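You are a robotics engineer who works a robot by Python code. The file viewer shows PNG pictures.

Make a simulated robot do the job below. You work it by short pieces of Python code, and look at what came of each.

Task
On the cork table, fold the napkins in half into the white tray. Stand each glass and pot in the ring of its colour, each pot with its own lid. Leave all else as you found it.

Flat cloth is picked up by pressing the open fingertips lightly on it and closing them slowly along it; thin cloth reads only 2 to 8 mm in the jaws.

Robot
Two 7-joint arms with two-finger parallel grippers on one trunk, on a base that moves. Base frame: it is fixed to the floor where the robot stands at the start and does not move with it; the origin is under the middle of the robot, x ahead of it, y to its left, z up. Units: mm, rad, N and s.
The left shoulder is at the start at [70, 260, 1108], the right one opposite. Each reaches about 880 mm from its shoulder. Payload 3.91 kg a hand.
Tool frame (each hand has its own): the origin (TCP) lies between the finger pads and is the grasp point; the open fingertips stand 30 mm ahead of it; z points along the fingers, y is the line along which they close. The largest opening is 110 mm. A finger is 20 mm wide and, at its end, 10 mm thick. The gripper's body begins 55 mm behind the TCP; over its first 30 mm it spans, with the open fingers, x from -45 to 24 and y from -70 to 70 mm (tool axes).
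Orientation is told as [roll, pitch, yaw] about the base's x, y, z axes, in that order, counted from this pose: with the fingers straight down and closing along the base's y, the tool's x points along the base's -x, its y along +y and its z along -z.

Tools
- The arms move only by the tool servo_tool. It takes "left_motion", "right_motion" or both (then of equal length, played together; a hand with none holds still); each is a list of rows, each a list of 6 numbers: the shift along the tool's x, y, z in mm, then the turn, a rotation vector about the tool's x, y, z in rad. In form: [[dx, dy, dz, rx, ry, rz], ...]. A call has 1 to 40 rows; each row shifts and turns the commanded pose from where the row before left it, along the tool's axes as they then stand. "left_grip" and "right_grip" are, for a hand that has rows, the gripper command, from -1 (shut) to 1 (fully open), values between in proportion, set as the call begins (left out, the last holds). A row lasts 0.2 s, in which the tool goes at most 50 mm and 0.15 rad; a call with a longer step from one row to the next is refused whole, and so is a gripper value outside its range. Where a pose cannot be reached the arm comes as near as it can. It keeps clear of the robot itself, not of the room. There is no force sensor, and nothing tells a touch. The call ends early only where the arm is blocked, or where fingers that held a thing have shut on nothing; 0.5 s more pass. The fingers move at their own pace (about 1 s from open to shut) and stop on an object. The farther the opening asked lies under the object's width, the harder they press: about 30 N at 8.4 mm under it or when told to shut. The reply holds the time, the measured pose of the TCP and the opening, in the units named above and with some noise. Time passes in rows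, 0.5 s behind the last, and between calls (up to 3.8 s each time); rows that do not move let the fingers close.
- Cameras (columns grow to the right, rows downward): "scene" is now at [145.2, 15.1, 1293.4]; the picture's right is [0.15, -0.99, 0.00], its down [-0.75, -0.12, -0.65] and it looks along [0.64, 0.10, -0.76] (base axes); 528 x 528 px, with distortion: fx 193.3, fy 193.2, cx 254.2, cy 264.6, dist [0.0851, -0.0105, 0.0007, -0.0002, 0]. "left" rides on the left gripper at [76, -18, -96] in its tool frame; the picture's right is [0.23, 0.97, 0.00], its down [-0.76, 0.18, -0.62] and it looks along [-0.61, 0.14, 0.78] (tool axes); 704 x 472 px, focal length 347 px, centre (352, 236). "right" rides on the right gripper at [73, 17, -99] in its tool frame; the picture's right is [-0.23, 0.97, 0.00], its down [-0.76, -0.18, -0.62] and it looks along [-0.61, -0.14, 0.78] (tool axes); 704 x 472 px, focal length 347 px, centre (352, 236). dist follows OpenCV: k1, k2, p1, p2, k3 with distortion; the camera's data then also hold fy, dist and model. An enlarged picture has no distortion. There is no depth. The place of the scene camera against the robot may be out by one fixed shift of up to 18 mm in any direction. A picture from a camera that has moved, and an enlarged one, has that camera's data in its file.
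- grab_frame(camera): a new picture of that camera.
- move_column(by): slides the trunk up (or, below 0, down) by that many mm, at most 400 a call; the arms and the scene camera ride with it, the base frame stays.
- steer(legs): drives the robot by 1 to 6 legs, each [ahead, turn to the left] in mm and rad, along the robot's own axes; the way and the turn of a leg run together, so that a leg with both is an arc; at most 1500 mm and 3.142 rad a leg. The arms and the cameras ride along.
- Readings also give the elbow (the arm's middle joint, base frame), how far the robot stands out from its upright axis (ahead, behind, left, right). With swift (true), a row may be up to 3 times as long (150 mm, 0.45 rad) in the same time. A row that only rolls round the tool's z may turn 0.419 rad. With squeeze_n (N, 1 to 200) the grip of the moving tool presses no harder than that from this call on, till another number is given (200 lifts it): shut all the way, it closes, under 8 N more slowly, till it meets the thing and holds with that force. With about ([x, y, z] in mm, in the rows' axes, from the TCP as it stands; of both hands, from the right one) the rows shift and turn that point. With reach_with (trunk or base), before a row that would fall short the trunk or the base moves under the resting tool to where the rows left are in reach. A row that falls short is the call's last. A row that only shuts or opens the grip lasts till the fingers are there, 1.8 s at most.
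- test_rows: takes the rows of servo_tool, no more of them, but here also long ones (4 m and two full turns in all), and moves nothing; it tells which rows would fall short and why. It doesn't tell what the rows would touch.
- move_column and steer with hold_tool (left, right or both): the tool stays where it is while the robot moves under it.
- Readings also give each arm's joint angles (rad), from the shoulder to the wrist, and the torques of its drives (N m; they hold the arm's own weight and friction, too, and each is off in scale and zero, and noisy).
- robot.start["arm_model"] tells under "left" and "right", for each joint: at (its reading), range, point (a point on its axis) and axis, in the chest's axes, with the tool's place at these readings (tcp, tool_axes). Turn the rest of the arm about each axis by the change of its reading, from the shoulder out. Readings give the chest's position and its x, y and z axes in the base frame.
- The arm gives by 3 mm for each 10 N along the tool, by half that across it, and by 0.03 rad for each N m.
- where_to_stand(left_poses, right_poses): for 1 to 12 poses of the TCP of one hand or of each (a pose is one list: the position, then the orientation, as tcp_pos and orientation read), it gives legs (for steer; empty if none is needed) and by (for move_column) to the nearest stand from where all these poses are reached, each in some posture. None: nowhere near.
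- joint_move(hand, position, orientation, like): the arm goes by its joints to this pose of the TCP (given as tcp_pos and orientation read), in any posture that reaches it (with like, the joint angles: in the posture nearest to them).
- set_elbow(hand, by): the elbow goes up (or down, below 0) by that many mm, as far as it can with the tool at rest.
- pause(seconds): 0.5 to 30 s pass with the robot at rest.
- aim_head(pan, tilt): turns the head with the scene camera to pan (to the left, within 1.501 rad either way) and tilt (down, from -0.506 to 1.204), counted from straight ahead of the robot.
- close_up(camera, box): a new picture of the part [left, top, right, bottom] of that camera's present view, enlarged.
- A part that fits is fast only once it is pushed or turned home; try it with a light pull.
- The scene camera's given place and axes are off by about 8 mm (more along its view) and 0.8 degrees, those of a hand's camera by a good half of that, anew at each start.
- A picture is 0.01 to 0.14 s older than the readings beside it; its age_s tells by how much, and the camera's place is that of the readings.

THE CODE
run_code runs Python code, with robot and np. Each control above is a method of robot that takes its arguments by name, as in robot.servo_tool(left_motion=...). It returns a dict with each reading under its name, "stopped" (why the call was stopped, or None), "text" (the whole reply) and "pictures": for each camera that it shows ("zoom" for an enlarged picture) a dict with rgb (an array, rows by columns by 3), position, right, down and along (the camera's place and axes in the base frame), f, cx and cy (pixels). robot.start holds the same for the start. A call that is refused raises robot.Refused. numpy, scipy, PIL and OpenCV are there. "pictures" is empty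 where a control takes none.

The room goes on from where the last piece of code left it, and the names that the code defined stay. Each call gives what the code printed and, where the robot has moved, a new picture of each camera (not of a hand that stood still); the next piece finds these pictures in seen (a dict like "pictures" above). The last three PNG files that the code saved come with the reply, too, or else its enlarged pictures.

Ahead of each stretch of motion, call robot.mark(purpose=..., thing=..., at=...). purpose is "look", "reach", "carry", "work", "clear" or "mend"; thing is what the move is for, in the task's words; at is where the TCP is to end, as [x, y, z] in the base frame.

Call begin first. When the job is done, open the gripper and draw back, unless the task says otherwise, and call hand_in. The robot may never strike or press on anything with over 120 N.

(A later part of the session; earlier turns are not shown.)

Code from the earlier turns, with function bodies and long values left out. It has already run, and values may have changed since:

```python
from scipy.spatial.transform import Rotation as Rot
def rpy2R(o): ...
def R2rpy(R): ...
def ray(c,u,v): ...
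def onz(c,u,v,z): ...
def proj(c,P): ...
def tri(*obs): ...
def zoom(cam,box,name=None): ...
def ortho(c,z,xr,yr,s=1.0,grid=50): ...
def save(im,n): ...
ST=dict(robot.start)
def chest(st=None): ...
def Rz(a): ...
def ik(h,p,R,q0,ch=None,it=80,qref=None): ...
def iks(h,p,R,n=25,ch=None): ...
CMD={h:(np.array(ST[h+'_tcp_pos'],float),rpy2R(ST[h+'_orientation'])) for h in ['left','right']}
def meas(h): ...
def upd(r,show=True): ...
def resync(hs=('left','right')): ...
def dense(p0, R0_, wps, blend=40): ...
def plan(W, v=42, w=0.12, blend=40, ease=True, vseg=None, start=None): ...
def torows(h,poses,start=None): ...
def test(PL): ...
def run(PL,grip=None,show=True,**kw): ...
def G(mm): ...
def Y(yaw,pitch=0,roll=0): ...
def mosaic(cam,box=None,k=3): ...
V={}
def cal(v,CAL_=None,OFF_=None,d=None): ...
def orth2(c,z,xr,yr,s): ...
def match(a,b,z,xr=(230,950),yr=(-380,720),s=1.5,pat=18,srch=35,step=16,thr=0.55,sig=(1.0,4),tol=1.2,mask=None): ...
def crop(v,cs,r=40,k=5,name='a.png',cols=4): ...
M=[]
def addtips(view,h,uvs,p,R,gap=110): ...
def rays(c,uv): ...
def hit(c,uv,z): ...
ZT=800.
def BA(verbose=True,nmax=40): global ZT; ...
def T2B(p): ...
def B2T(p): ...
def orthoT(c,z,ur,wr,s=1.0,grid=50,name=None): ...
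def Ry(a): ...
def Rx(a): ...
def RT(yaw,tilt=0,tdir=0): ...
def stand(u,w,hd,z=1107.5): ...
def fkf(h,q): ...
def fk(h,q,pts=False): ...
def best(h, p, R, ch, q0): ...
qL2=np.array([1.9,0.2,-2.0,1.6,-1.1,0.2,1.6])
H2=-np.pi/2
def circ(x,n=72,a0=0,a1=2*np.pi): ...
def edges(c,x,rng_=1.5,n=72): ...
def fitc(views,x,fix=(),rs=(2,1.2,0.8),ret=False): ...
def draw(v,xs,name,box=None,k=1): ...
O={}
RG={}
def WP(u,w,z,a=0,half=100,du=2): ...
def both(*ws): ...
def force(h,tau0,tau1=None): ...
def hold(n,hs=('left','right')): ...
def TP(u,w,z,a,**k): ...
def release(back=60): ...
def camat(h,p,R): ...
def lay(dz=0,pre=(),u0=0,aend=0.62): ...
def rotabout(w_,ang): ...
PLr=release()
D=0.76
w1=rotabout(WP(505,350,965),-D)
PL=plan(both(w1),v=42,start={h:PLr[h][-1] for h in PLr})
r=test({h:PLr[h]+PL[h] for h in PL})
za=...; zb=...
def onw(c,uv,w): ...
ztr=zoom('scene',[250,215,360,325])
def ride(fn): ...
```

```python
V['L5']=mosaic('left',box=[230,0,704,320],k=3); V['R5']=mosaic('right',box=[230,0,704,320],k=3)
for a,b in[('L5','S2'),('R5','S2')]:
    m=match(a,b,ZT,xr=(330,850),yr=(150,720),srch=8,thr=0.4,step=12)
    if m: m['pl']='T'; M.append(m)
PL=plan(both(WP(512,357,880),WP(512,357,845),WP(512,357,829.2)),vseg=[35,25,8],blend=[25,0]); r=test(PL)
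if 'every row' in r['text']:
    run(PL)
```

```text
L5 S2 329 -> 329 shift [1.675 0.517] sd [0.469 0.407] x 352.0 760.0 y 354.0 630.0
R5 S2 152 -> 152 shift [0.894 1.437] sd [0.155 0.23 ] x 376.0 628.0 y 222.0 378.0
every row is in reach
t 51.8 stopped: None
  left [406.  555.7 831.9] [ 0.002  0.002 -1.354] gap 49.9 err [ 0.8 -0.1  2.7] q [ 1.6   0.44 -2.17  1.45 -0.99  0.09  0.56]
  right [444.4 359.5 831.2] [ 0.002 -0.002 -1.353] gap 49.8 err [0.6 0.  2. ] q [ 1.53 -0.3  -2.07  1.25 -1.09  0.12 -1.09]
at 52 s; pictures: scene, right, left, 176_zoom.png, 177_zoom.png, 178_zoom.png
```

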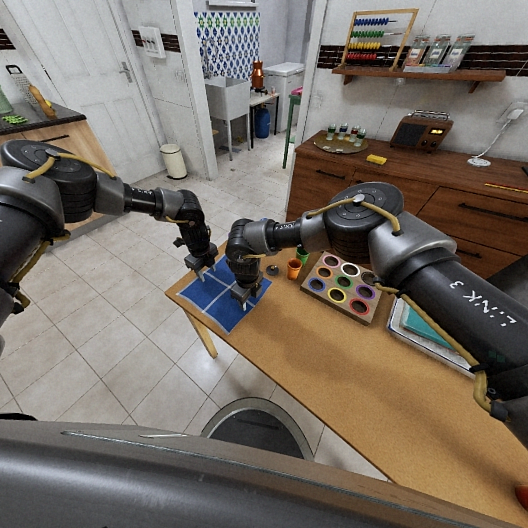

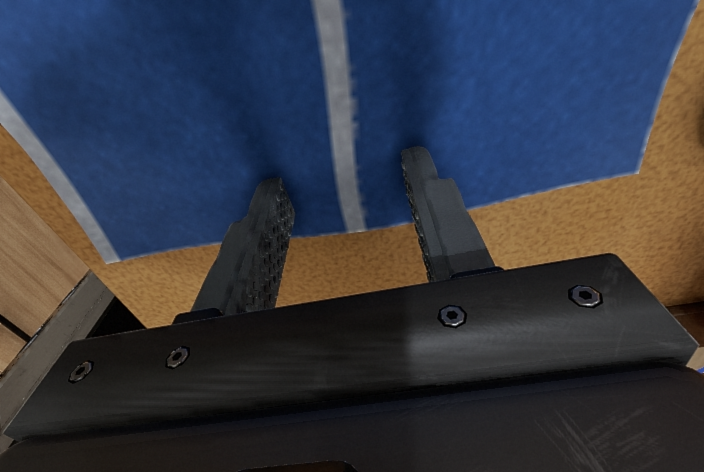

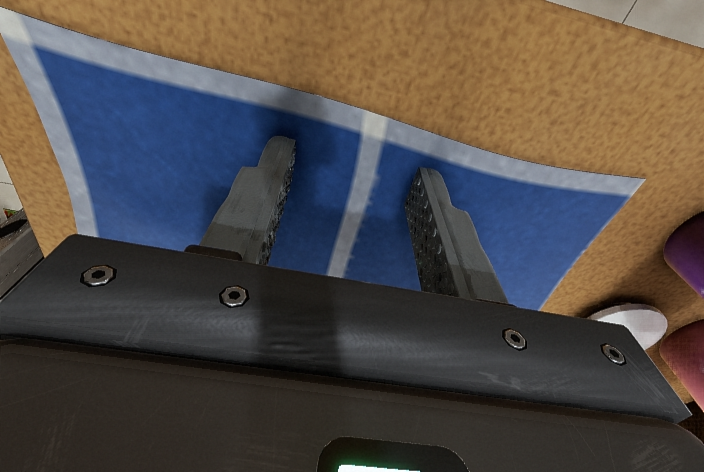

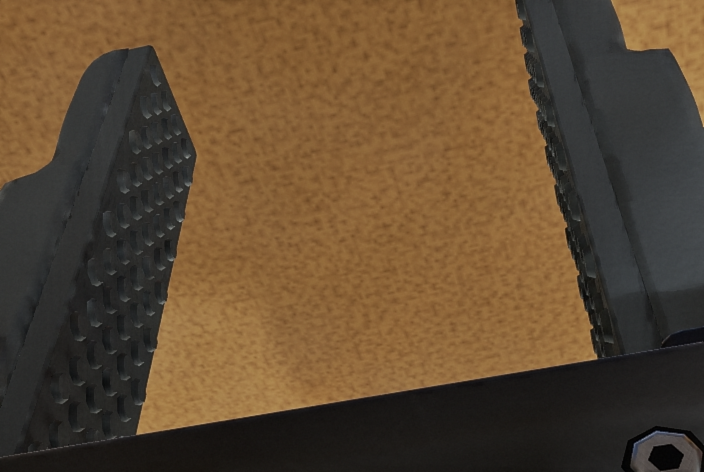

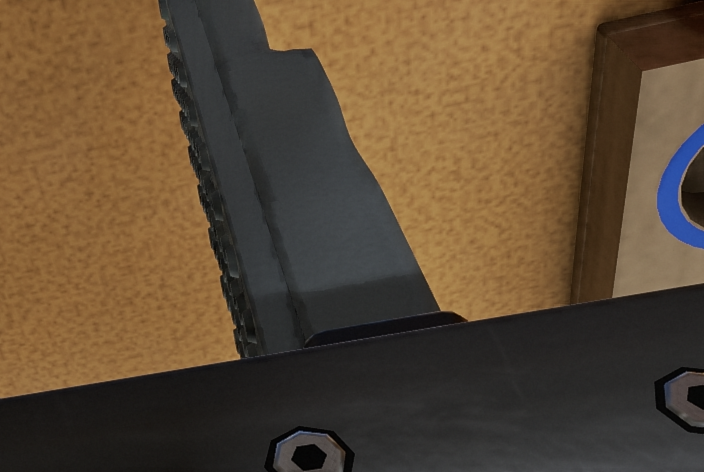

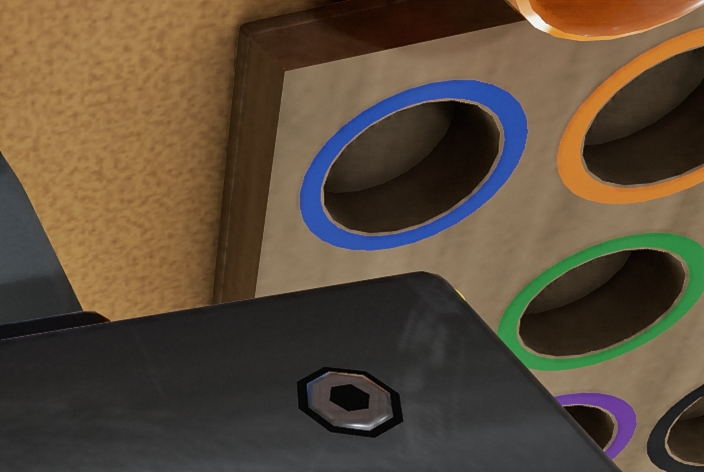

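```python
robot.mark(purpose='work',thing='blue napkin',at=[float(x) for x in T2B([514,457,830]).round()])
run(hold(5),grip={'left':-1,'right':-1},squeeze_n=25)
PL=plan(both(WP(510,355,950),WP(482,305,1030,du=0)),vseg=[27,30],blend=[30]); r=test(PL)
if 'every row' in r['text'] and min(ST['left_finger_gap'],ST['right_finger_gap'])>1.2:
    robot.mark(purpose='carry',thing='blue napkin',at=[float(x) for x in T2B([705,-196,850]).round()])
    run(PL)
```

```text
t 54.5 stopped: None
  left [405.1 554.2 831.8] [ 0.004  0.005 -1.353] gap 1.9 err [-0.1 -1.6  2.6] q [ 1.6   0.44 -2.16  1.46 -1.    0.08  0.57]
  right [443.  359.6 831.4] [ 0.003  0.    -1.349] gap 2.1 err [-0.8  0.1  2.2] q [ 1.54 -0.3  -2.07  1.25 -1.09  0.11 -1.09]
every row is in reach
t 56.8 stopped: None
  left [ 385.1  497.9 1029.9] [ 0.003 -0.004 -1.353] gap 1.9 err [ 0.2 -0.3 -0.1] q [ 1.99  0.52 -2.    1.87 -1.26  0.28  0.85]
  right [ 427.5  303.  1030.4] [ 0.003  0.    -1.351] gap 2.1 err [0.1 0.3 0.4] q [ 1.97 -0.13 -1.82  1.76 -1.2   0.33 -0.77]
at 57 s; pictures: scene, right, left
```

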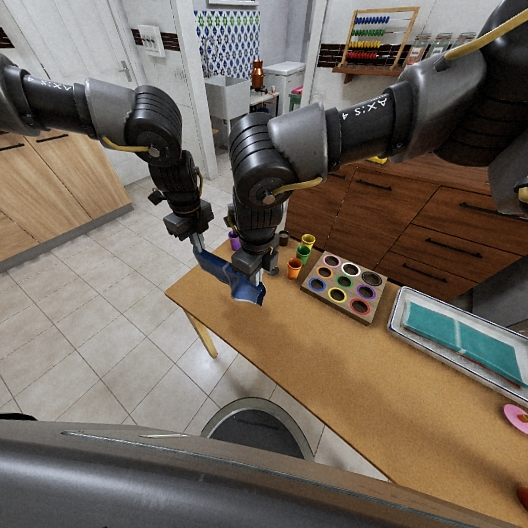

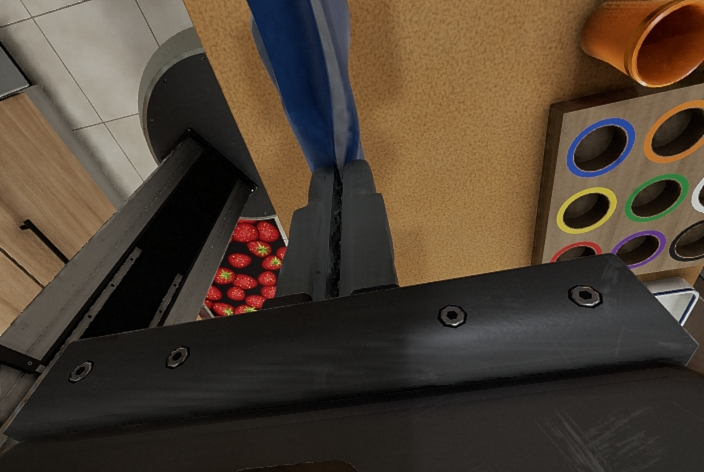

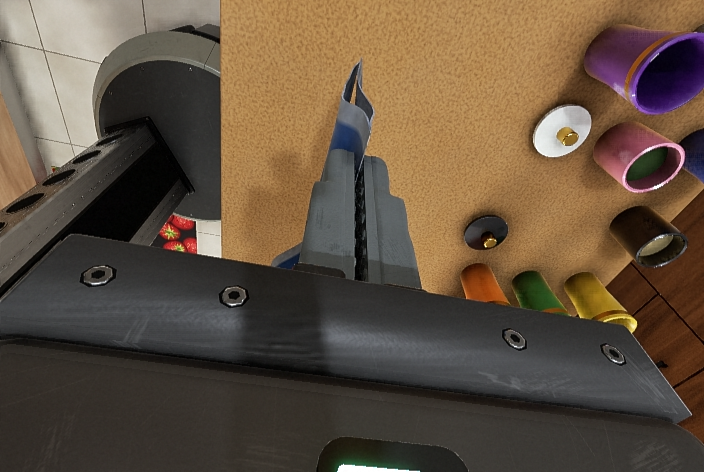

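```python
z=zoom('scene',[180,225,280,325],'a.png'); z=zoom('right',[200,0,440,200],'b.png'); z=zoom('left',[240,40,440,280],'c.png')
```

```text
at 59 s; pictures: a.png, b.png, c.png
```

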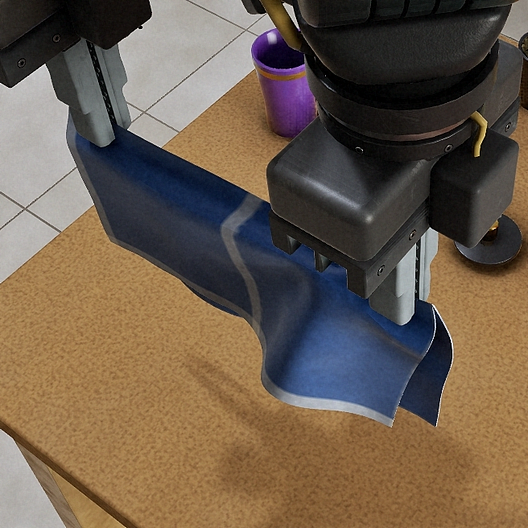

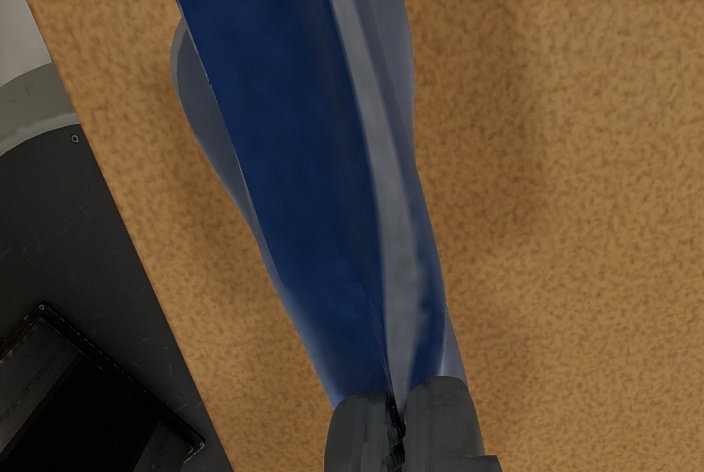

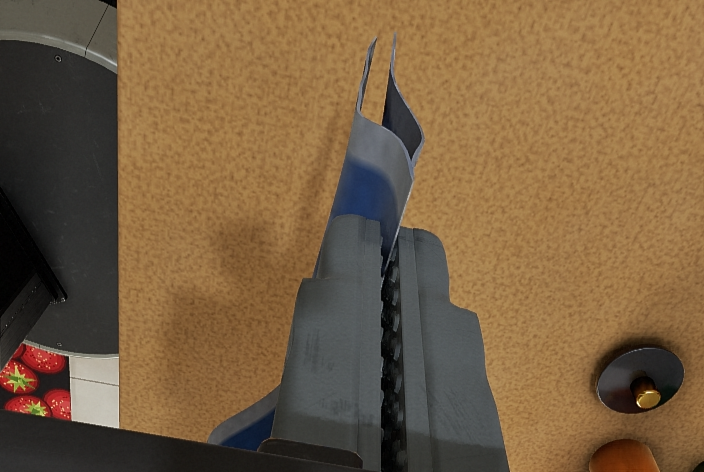

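```python
ride(lambda:robot.steer(legs=[[0,-0.75]]))
PL=plan(both(WP(635,-250,1000,0.22,du=0,half=101)),v=38,w=0.1); r=test(PL)
if 'every row' in r['text']:
    run(PL); z=zoom('scene',[240,205,380,345],'a.png')
```

```text
None [132.3, -2.4, -0.06] [131.8, -1.7, 1226.1]
left [ 683.2   51.  1028.8] cmd-meas [0.3 0.2 1.1] [ 0.003  0.003 -0.006] 1.9
right [ 548.8  -95.7 1029.1] cmd-meas [-0.5 -0.5  0.9] [0.002 0.004 0.001] 2.1
every row is in reach
t 64.3 stopped: None
  left [653.5 -12.9 999.6] [ 0.225 -0.01  -1.349] gap 1.9 err [ 1.3 -2.2 -0.4] q [ 1.93 -0.03 -1.98  1.7  -1.2   0.09  1.98]
  right [ 695.8 -207.5 1000.3] [ 0.227 -0.002 -1.358] gap 1.9 err [0.7 0.6 0.3] q [ 1.97  0.38 -2.13  1.78 -1.    0.08 -2.04]
at 65 s; pictures: scene, right, left, a.png
```

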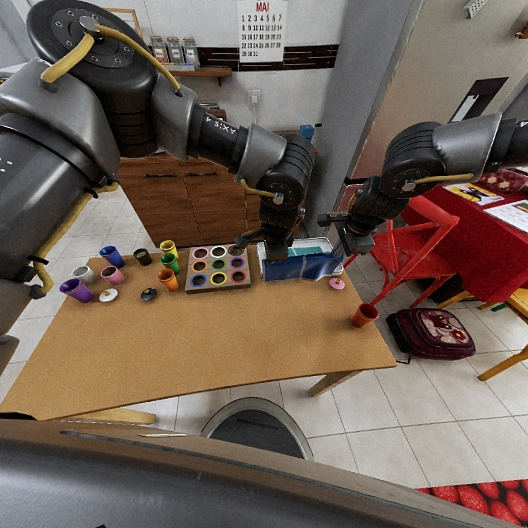

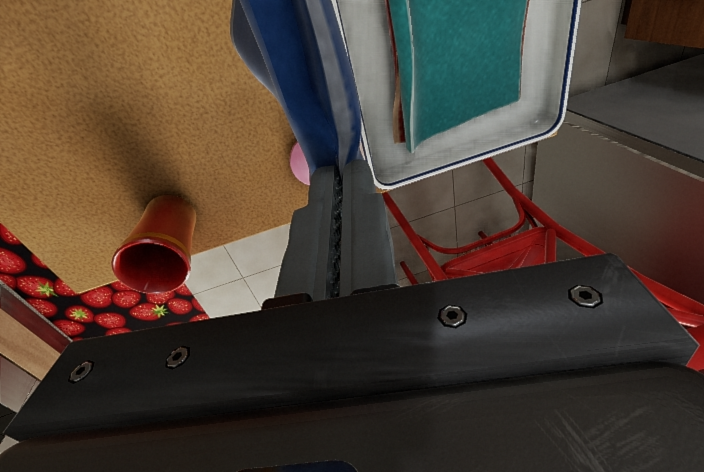

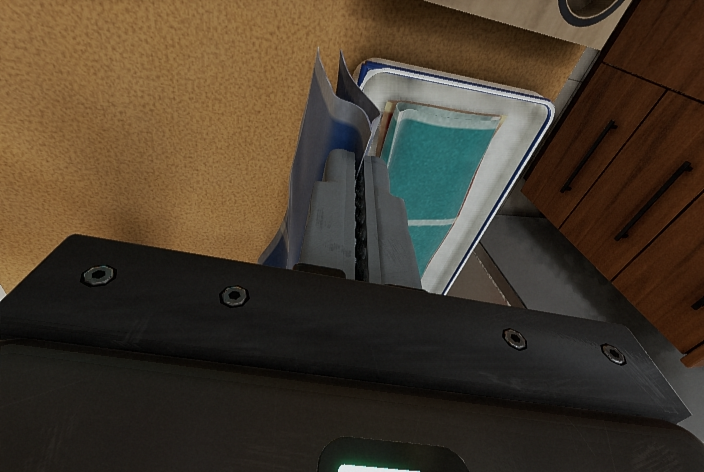

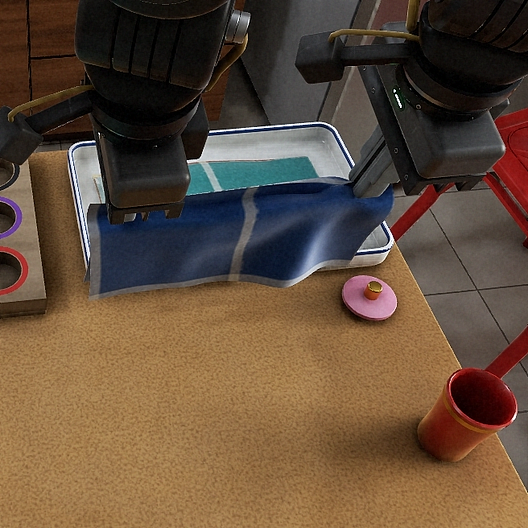

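```python
PL=plan(both(TP(760,-294,966,0.36,du=0,half=100),TP(842,-296,950,0.47,du=0,half=99.5)),vseg=[32,24],blend=40); r=test(PL)
if 'every row' in r['text']:
    run(PL); z=zoom('right',[200,0,560,241],'b.png'); z=zoom('left',[200,30,560,271],'c.png')
print(np.linalg.norm(meas('left')[0]-meas('right')[0]))
```

```text
every row is in reach
t 67.9 stopped: None
  left [852.  -16.9 977.9] [ 0.475 -0.007 -1.353] gap 1.9 err [ 0.8 -0.9  1.2] q [ 1.73 -0.23 -2.17  0.78 -1.1   0.09  1.38]
  right [ 893.9 -210.5  978. ] [ 0.473 -0.002 -1.354] gap 1.9 err [ 0.4 -0.   1.3] q [ 1.76  0.14 -2.24  0.93 -0.73  0.24 -2.43]
198.082255641438
at 69 s; pictures: scene, right, left, b.png, c.png
```

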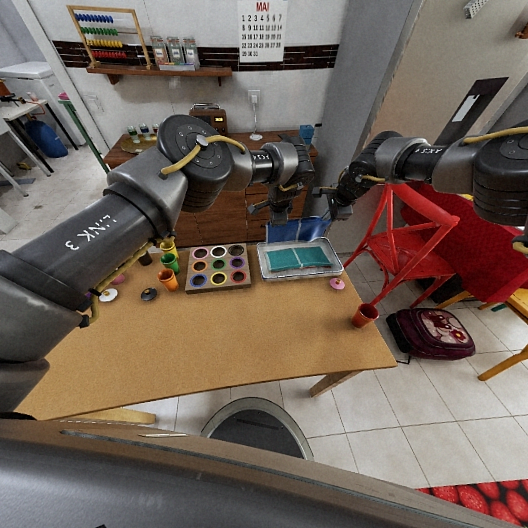

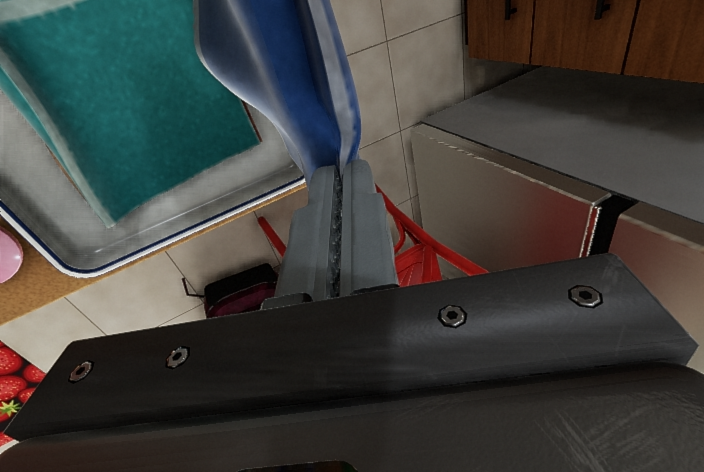

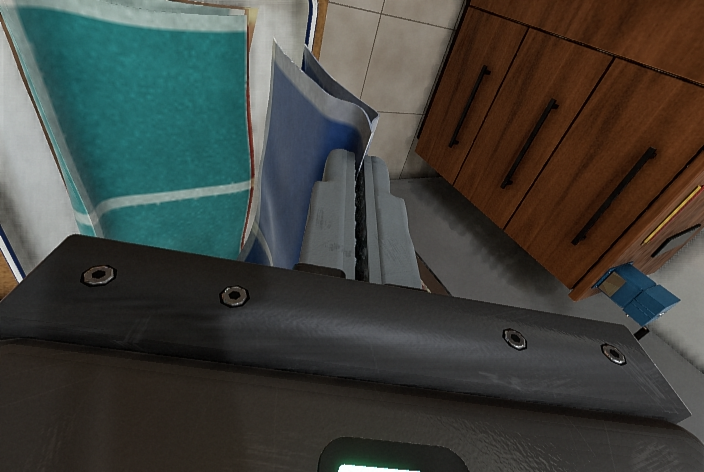

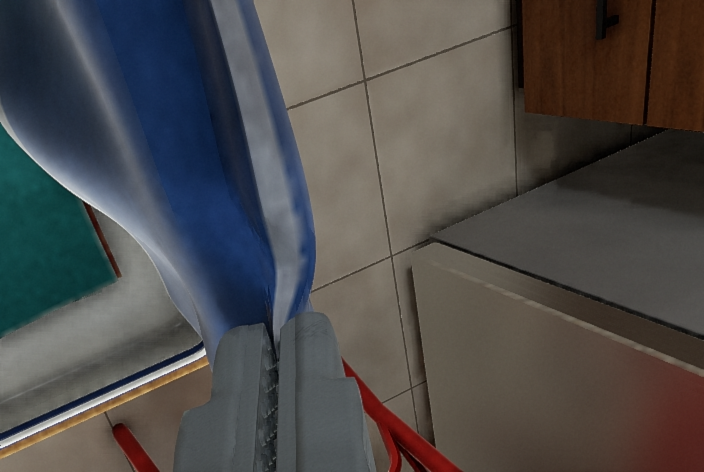

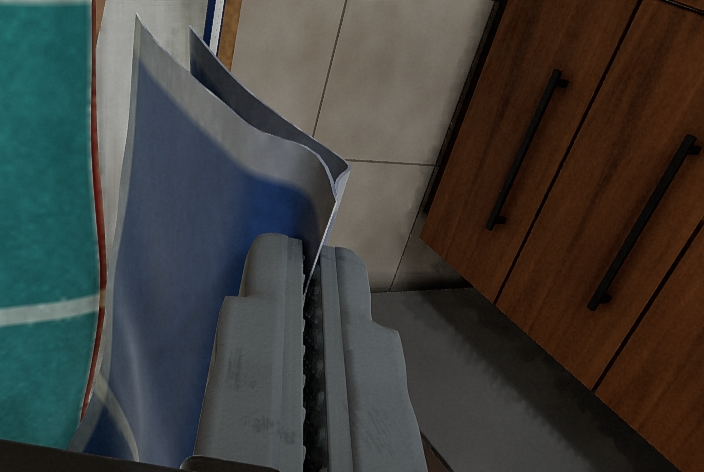

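```python
cl=camat('left',*meas('left')); cr=camat('right',*meas('right'))
print(onw(cl,[(274,37),(303,45),(378,112)],-171))
zs=zoom('scene',[255,195,345,285],'a.png'); zs['cam']='scene'
print(B2T(hit(cl,[(274,37),(265,150),(245,235)],842)).round(),B2T(hit(cr,[(195,0),(197,50),(250,100),(285,140),(303,178)],845)).round())
for uu,aa in((870,0.6),(890,0.7),(890,0.85)):
    w_=TP(uu,-296,925,aa); print(uu,aa,best('left',*w_['left'],chest(),np.array(ST['left_joint angles']))[0])
```

```text
[[ 836. -171.  851.]
 [ 850. -171.  859.]
 [ 848. -171.  949.]]
[[ 839. -173.  842.]
 [ 839. -244.  842.]
 [ 829. -321.  842.]] [[ 827. -321.  845.]
 [ 817. -342.  845.]
 [ 834. -375.  845.]
 [ 846. -407.  845.]
 [ 849. -438.  845.]]
870 0.6 0.28
890 0.7 0.31
890 0.85 0.38
at 70 s; pictures: a.png
```

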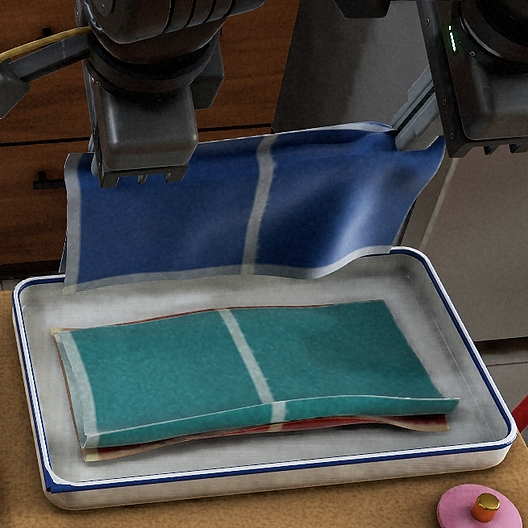

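```python
k=dict(du=0,half=99.5)
PL=plan(both(TP(842,-296,920,0.47,**k),TP(805,-296,904,0.52,**k),TP(770,-296,876,0.57,**k),TP(743,-296,846,0.62,**k),TP(719,-296,829,0.66,**k)),vseg=[14,20,20,18,12],blend=[8,15,15,12]); r=test(PL)
if 'every row' in r['text']:
    run(PL); z=zoom('right',[200,0,560,241],'b.png'); z=zoom('left',[220,30,580,271],'c.png')
```

```text
every row is in reach
t 72.6 stopped: None
  left [728.3 -44.8 852.7] [ 0.661 -0.009 -1.356] gap 1.9 err [ 1.9 -1.6  0. ] q [ 1.52 -0.23 -2.13  1.28 -1.2  -0.53  1.87]
  right [ 770.1 -238.1  853.1] [ 0.662 -0.002 -1.354] gap 1.9 err [ 1.5 -0.5  0.4] q [ 1.57  0.49 -2.21  1.61 -0.45 -0.49 -2.44]
at 73 s; pictures: scene, right, left, b.png, c.png
```

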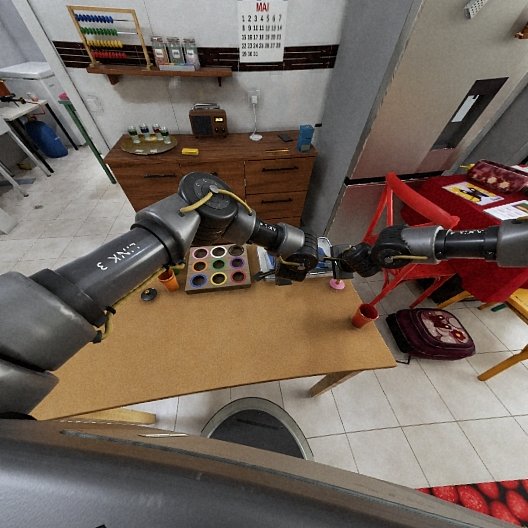

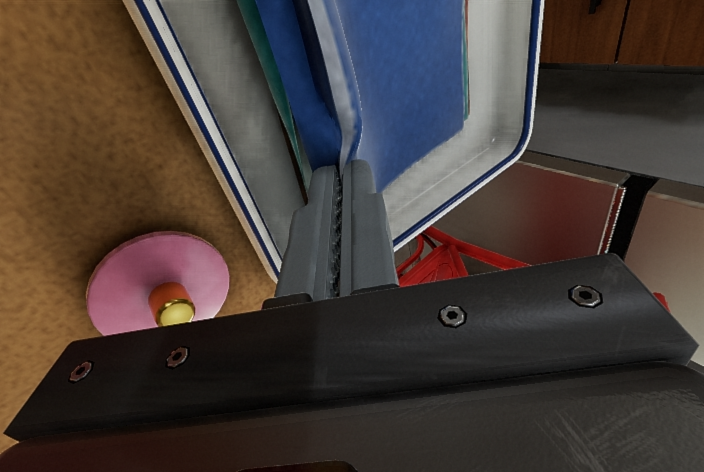

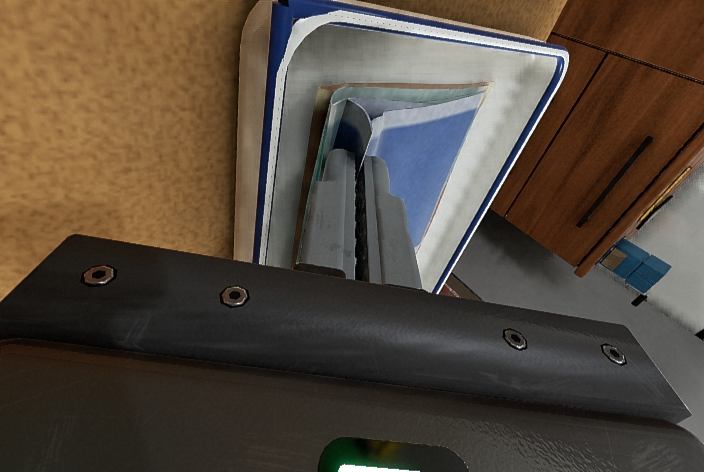

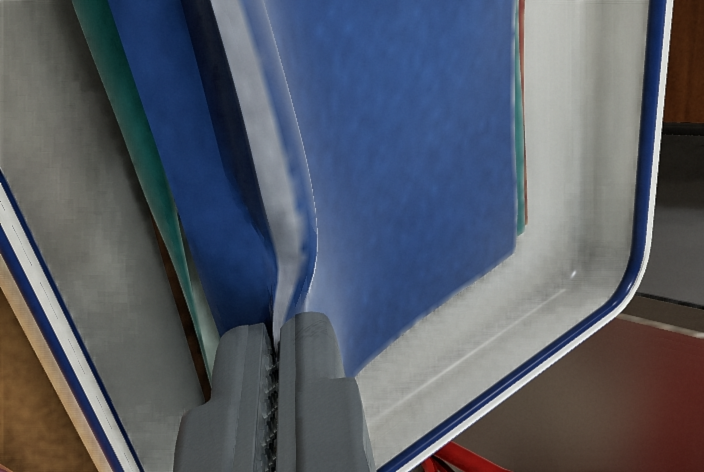

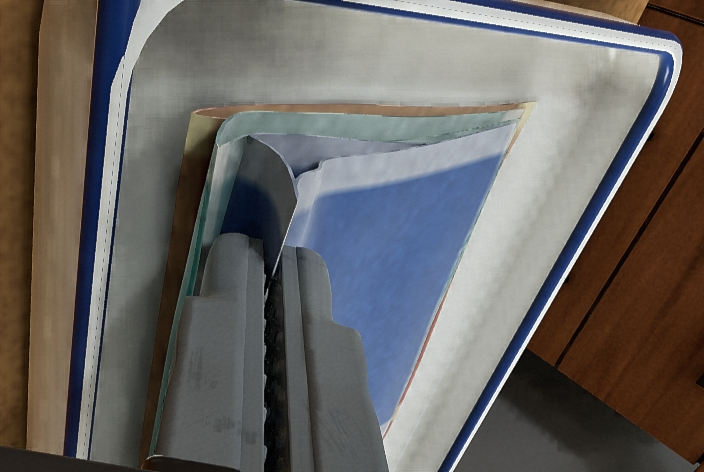

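```python
z['cam']='left'; c=cal(z)
print(onw(c,[(277,272),(292,215),(297,185),(280,155),(248,135),(300,137),(400,143),(515,120),(322,162),(400,147),(217,143),(235,113),(500,110),(192,112),(535,102)],-173))
```

```text
[[ 693. -173.  860.]
 [ 709. -173.  844.]
 [ 719. -173.  834.]
 [ 725. -173.  821.]
 [ 724. -173.  811.]
 [ 738. -173.  812.]
 [ 767. -173.  816.]
 [ 838. -173.  801.]
 [ 733. -173.  825.]
 [ 764. -173.  819.]
 [ 714. -173.  814.]
 [ 730. -173.  798.]
 [ 842. -173.  793.]
 [ 718. -173.  798.]
 [ 876. -173.  784.]]
at 73 s; pictures: none, as the robot has not moved
```

```python
PL=plan(both(TP(705,-296,826,0.5,**k)),v=8,w=0.06,ease=False); r=test(PL)
if 'every row' in r['text']:
    run(PL); z=zoom('right',[200,0,560,241],'b.png'); z=zoom('left',[220,30,580,271],'c.png')
```

```text
every row is in reach
t 73.8 stopped: None
  left [718.4 -46.4 852.4] [ 0.501 -0.009 -1.356] gap 1.9 err [ 1.8 -1.1  0.1] q [ 1.53 -0.19 -2.06  1.27 -1.19 -0.39  1.78]
  right [ 759.9 -240.   852.8] [ 0.508 -0.002 -1.36 ] gap 1.9 err [ 1.  -0.3  0.5] q [ 1.61  0.45 -2.19  1.57 -0.62 -0.34 -2.35]
at 74 s; pictures: scene, right, left, b.png, c.png
```

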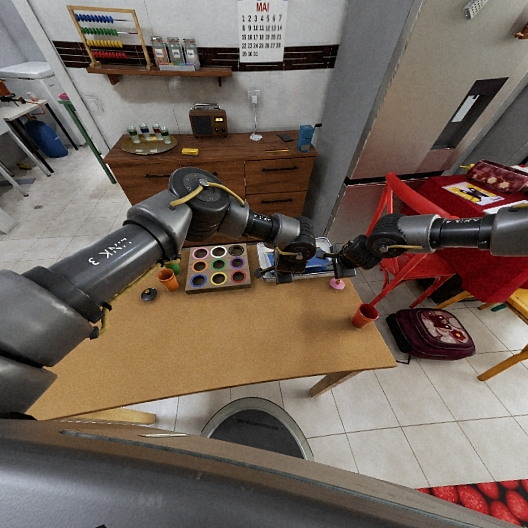

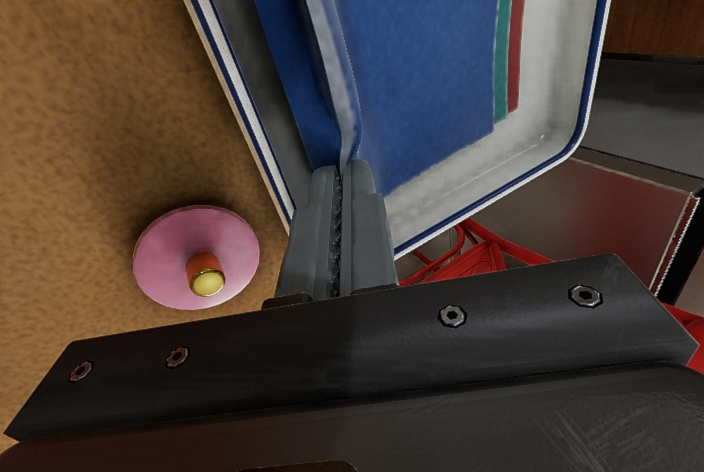

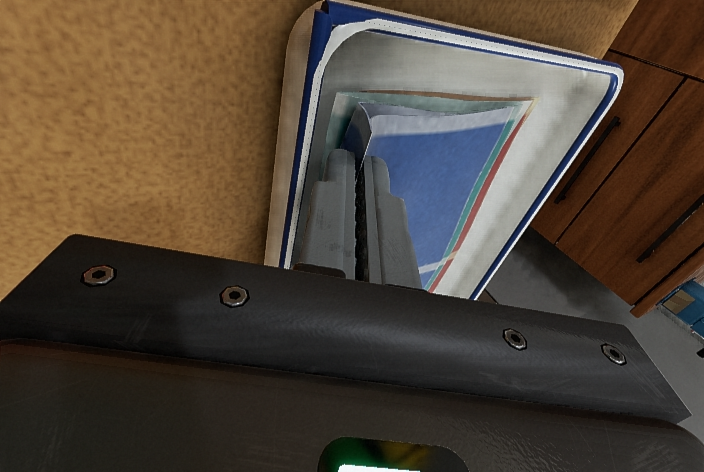

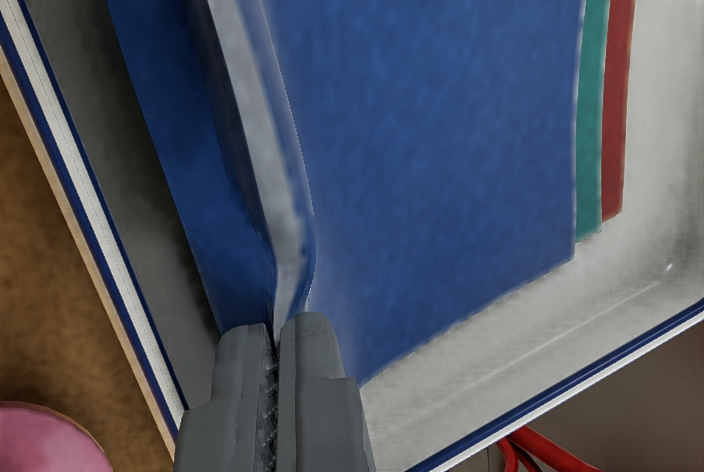

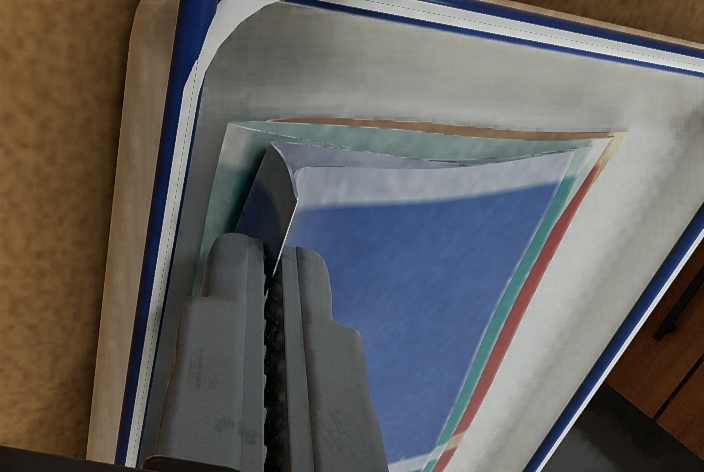

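```python
BA(False)
V['L6']=None; V.pop('L6')
for k_ in['orange','green','yellow','purple']: O[k_]=fitc(['S2','L2']+(['S1'] if k_!='purple' else ['L5']),O[k_],rs=(0.8,0.6)); print(k_,O[k_].round(2))
O['red']=fitc(['S2','R2','S1','R1'],O['red'],rs=(0.8,0.6)); print('red',O['red'].round(2))
O['blue']=fitc(['S2','L2','S1'],[835.8,405.6,876.3,26],fix=(2,3),rs=(1.2,0.8,0.6)); print('blue',O['blue'].round(2))
for k_,x in{'pinkpot':(759.9,391.6),'whitepot':(771.5,480.5),'blackpot':(843,311)}.items():
    vs=['S2','L2']+(['S1','L5'] if k_!='whitepot' else [])
    a=fitc(vs,[*x,850.4,21.4],fix=(2,3),rs=(1.5,1,0.6),ret=True); b=fitc(vs,np.r_[a[0][:3],24.2],fix=(2,),rs=(0.8,0.6),ret=True); print(k_,a,b); O[k_]=b[0]
for k_ in['whitelid','blacklid']: O[k_]=fitc(['S2','L2','L0'],np.r_[O[k_.replace('lid','knob')][:2],808.9,25.3],fix=(2,3),rs=(1,0.6)); print(k_,O[k_].round(2))
O['pinklid']=fitc(['S2','R2','S1','R1'],O['pinklid'],rs=(0.8,0.6)); print(O['pinklid'])
for k_ in RG:
    RG[k_]=fitc(['S2','S1','L2'],RG[k_],rs=(0.8,0.6))
    print(k_,RG[k_].round(2),fitc(['L2'],np.r_[RG[k_][:3],RG[k_][3]-7.2],fix=(0,1,2),rs=(0.6,0.4)).round(2)[3])
xs=[]
for k_ in['orange','green','yellow','purple','blue']: xs+=[O[k_],np.r_[O[k_][:2],ZT+1,20]]
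for k_ in['pinkpot','whitepot','blackpot']: xs+=[O[k_],np.r_[O[k_][:2],ZT+1,24.2]]
for k_ in['blue','yellow']: xs+=[np.r_[RG[k_][:2],804.5,22.3]]
draw('L2',xs,'a.png',[200,150,1300,850],1.3); draw('L2',xs,'b.png',[1380,150,2400,1000],1.3)
```

```text
scene [  4.    7.4   4.8 -12.    2.7   2.4] +- [0.5 0.4 0.4 0.5 0.6 0.5]
left [-0.1  7.   0.9  0.6 -9.9 -0.2] +- [0.4 0.4 0.4 0.9 1.  0.8]
right [ 3.4  1.8 -1.1  7.8  2.8  6. ] +- [0.4 0.4 0.4 0.8 0.9 0.8]
ZT 798.85 +- 0.43 {}
orange [701.4  188.8  876.65  25.96]
green [774.64 192.56 876.99  25.91]
yellow [846.38 206.55 877.09  26.02]
purple [693.89 462.22 876.78  25.91]
red [ 494.83 -419.55  876.69   25.96]
blue [835.21 405.23 876.3   26.  ]
pinkpot (array([760.145, 391.591, 850.4  ,  21.4  ]), np.float64(0.17318011827960866), 288) (array([760.132, 391.466, 850.4  ,  24.528]), np.float64(0.1869305096047036), 247)
whitepot (array([771.898, 480.019, 850.4  ,  21.4  ]), np.float64(0.2969428689791833), 94) (array([772.222, 480.818, 850.4  ,  23.728]), np.float64(0.3496529454768762), 99)
blackpot (array([842.13 , 310.897, 850.4  ,  21.4  ]), np.float64(0.2395004206040099), 231) (array([842.057, 310.971, 850.4  ,  24.405]), np.float64(0.20542876787310504), 255)
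whitelid [690.63 392.51 808.9   25.3 ]
blacklid [676.93 261.71 808.9   25.3 ]
[ 638.635 -409.528  809.556   25.4  ]
blue [700.42  92.18 827.01  29.41] 22.74
yellow [700.48  20.13 826.98  29.5 ] 22.75
red [700.52 -51.95 826.93  29.37] 22.82
orange [768.49  92.18 827.11  29.46] 22.79
green [768.48  20.14 827.12  29.31] 22.68
purple [768.61 -51.97 827.01  29.41] 22.74
pinkpot [836.68  92.21 827.13  32.99] 26.13
whitepot [836.71  20.14 827.13  33.07] 25.86
blackpot [836.75 -51.98 827.06  32.9 ] 26.27
at 74 s; pictures: a.png, b.png
```

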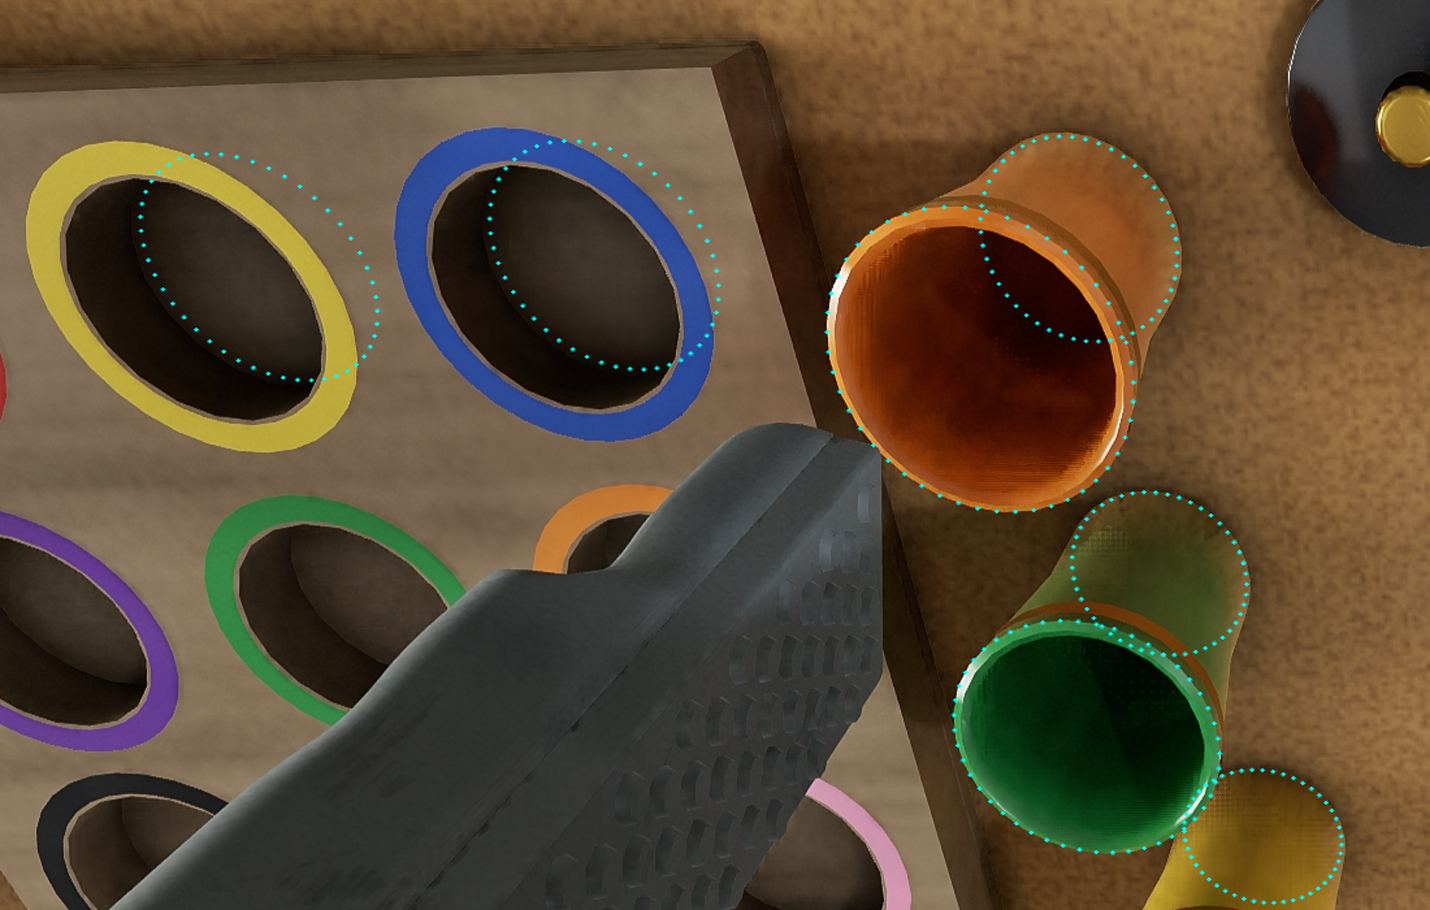

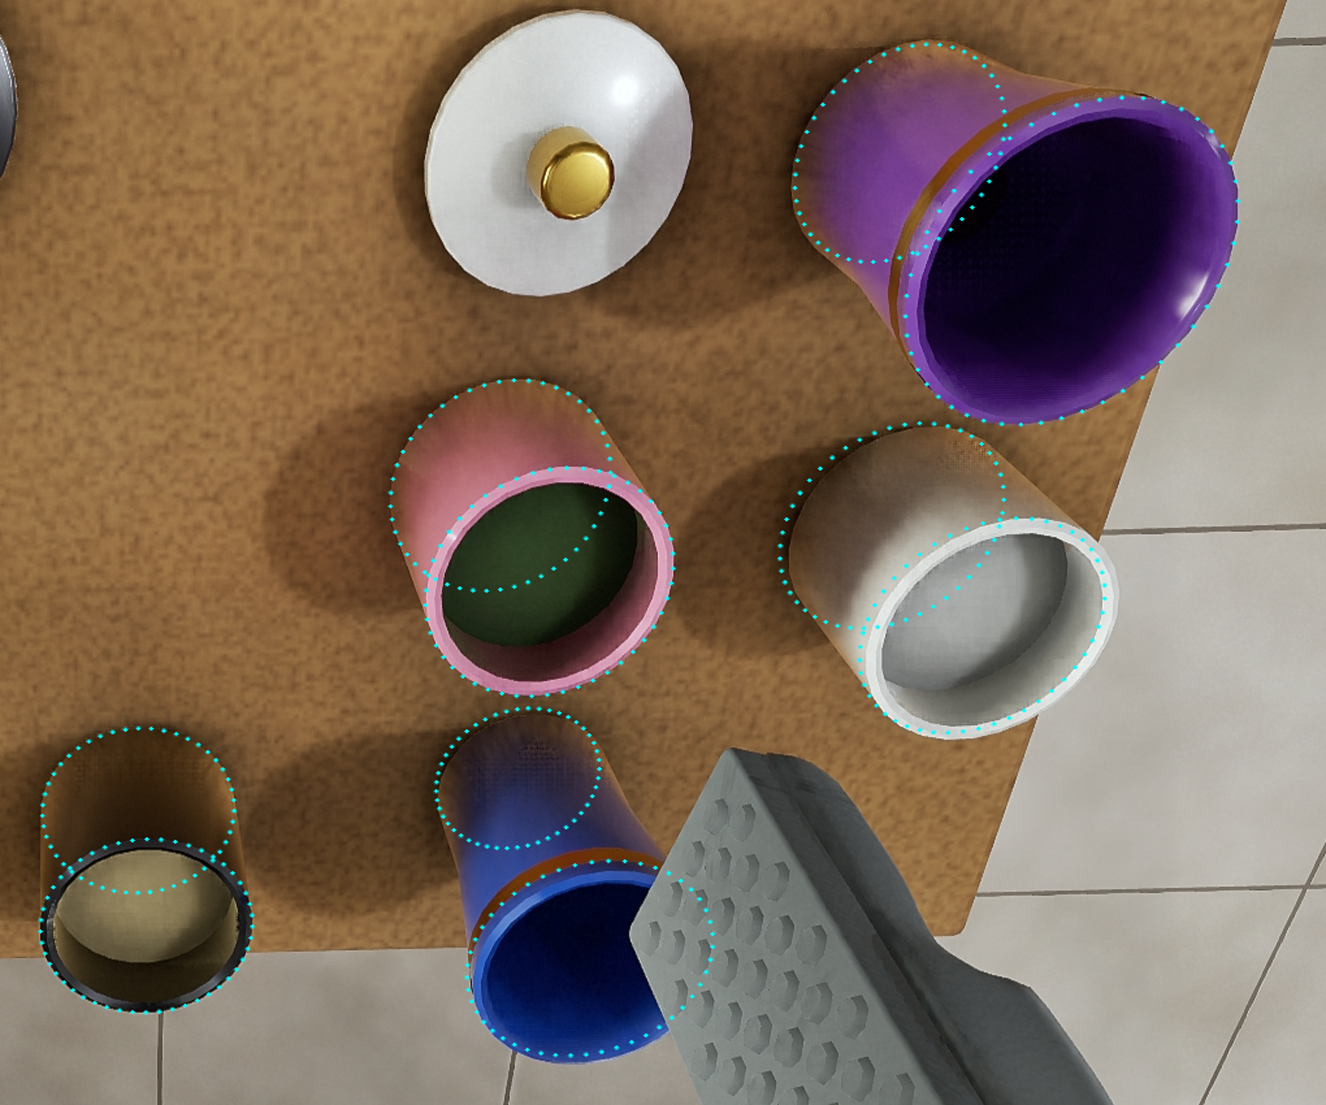

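```python
O['blue']=fitc(['S2','L2','S1'],[838.3,406.3,876.9,26],fix=(2,3),rs=(0.7,0.5)); print(O['blue'])
O['whitepot']=fitc(['S2','L2'],[772.3,481.5,850.8,24.3],fix=(2,3),rs=(0.7,0.5)); print(O['whitepot'])
ch=chest(); ql=np.array(ST['left_joint angles']); qr=np.array(ST['right_joint angles'])
for yaw in(-np.pi/4,-3*np.pi/4):
    print('yaw',round(yaw,2)); q0=qL2+[0,0,0,0,0,0,yaw+H2*-1]
    for k_ in['orange','green','yellow','blue','purple','pinkpot','whitepot','blackpot']:
        z0=885 if 'pot' not in k_ else 860
        a=[best('left',T2B([*p[:2],z]),RT(yaw),ch,q0) for p in(O[k_],RG[k_]) for z in(z0,z0+95)]
        print(k_,[float(x[0]) for x in a],a[0][1].round(1),a[2][1].round(1))
    for k_ in['whitelid','blacklid']: print(k_,[float(best('left',T2B([*O[k_][:2],z]),RT(yaw),ch,q0)[0]) for z in(843,950)])
for yaw in(-np.pi/4,-3*np.pi/4,H2):
    print('R',round(yaw,2),[(float(x[0]),x[1][6].round(1)) for x in[best('right',T2B([*p[:2],z]),RT(yaw),ch,qr) for p in(O['red'],RG['red'],O['pinklid']) for z in(885,980)]])
```

```text
[837.325 406.568 876.9    26.   ]
[772.832 482.802 850.8    24.3  ]
yaw -0.79
orange [0.39, 0.32, 0.4, 0.35] [ 1.8  0.8 -2.2  1.8 -1.1  0.   2. ] [ 1.7  0.5 -2.2  1.4 -1.1  0.2  2. ]
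green [0.39, 0.31, 0.41, 0.37] [ 1.7  0.7 -2.2  1.5 -1.1  0.2  1.8] [ 1.7  0.3 -2.2  1.3 -1.1  0.2  2.1]
yellow [0.37, 0.29, 0.42, 0.4] [ 1.7  0.6 -2.2  1.  -1.1  0.4  1.6] [ 1.7  0.4 -2.1  1.7 -1.   0.1  2.3]
blue [0.34, 0.21, 0.41, 0.37] [ 1.6  0.8 -2.2  0.8 -1.1  0.5  1.1] [ 1.7  0.6 -2.2  1.8 -1.1  0.   2.2]
purple [0.31, 0.11, 0.4, 0.37] [ 1.8  1.3 -2.3  1.5 -1.2  0.1  1.2] [ 1.7  0.1 -2.2  1.2 -1.1  0.3  2.1]
pinkpot [0.39, 0.25, 0.39, 0.33] [ 1.7  1.  -2.2  1.3 -1.1  0.2  1.4] [ 1.6  0.4 -2.2  1.  -1.1  0.3  1.7]
whitepot [0.38, 0.22, 0.37, 0.33] [ 1.6  1.1 -2.2  1.  -1.1  0.3  1.1] [ 1.6  0.2 -2.2  0.8 -1.1  0.4  1.8]
blackpot [0.39, 0.28, 0.16, 0.27] [ 1.6  0.7 -2.2  0.9 -1.1  0.4  1.3] [ 1.5 -0.1 -2.4  0.5 -1.1  0.7  1.8]
whitelid [0.41, 0.2]
blacklid [0.41, 0.29]
yaw -2.36
orange [0.39, 0.32, 0.4, 0.35] [ 1.8  0.8 -2.2  1.8 -1.1  0.   0.5] [ 1.7  0.5 -2.2  1.4 -1.1  0.2  0.4]
green [0.39, 0.31, 0.41, 0.37] [ 1.7  0.7 -2.2  1.5 -1.1  0.2  0.3] [ 1.7  0.3 -2.2  1.3 -1.1  0.2  0.5]
yellow [0.37, 0.29, 0.42, 0.4] [ 1.7  0.6 -2.2  1.  -1.1  0.4  0. ] [ 1.7  0.4 -2.1  1.7 -1.   0.1  0.7]
blue [0.34, 0.21, 0.41, 0.37] [ 1.6  0.8 -2.2  0.8 -1.1  0.5 -0.5] [ 1.7  0.6 -2.2  1.8 -1.1  0.   0.6]
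purple [0.31, 0.11, 0.4, 0.37] [ 1.8  1.3 -2.3  1.5 -1.2  0.1 -0.3] [ 1.7  0.1 -2.2  1.2 -1.1  0.3  0.6]
pinkpot [0.39, 0.25, 0.39, 0.33] [ 1.7  1.  -2.2  1.3 -1.1  0.2 -0.2] [ 1.6  0.4 -2.2  1.  -1.1  0.3  0.2]
whitepot [0.38, 0.22, 0.37, 0.33] [ 1.6  1.1 -2.2  1.  -1.1  0.3 -0.5] [ 1.6  0.2 -2.2  0.8 -1.1  0.4  0.2]
blackpot [0.39, 0.28, 0.16, 0.27] [ 1.6  0.7 -2.2  0.9 -1.1  0.4 -0.2] [ 1.5 -0.1 -2.4  0.5 -1.1  0.7  0.3]
whitelid [0.41, 0.2]
blacklid [0.41, 0.29]
R -0.79 [(0.15, np.float64(-2.9)), (0.2, np.float64(-2.8)), (-0.18, np.float64(-2.6)), (-0.13, np.float64(-2.6)), (0.05, np.float64(-3.0)), (0.06, np.float64(-2.9))]
R -2.36 [(0.4, np.float64(-1.3)), (0.37, np.float64(-1.3)), (-0.18, np.float64(-1.1)), (-0.13, np.float64(-1.1)), (0.41, np.float64(-1.6)), (0.37, np.float64(-1.5))]
R -1.57 [(0.4, np.float64(-2.1)), (0.37, np.float64(-2.0)), (-0.18, np.float64(-1.9)), (-0.13, np.float64(-1.9)), (0.41, np.float64(-2.4)), (0.37, np.float64(-2.3))]
at 74 s; pictures: none, as the robot has not moved
```

```python
PLr=release()
robot.mark(purpose='clear',thing='blue napkin',at=[float(x) for x in PLr['left'][-1][0].round()])
run(PLr,grip={'left':G(14),'right':G(14)})
za=zoom('left',[240,20,640,288],'a.png'); zb=zoom('right',[240,0,600,241],'b.png')
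```

```text
t 76.3 stopped: None
  left [689.7 -52.8 904.9] [ 0.503 -0.002 -1.354] gap 14.1 err [ 1.2 -1.4 -0.1] q [ 1.66 -0.21 -2.03  1.45 -1.29 -0.33  1.96]
  right [ 731.5 -246.8  905.3] [ 0.508 -0.002 -1.36 ] gap 14.1 err [ 0.7 -1.   0.3] q [ 1.73  0.53 -2.17  1.77 -0.72 -0.37 -2.26]
at 76 s; pictures: scene, right, left, a.png, b.png
```

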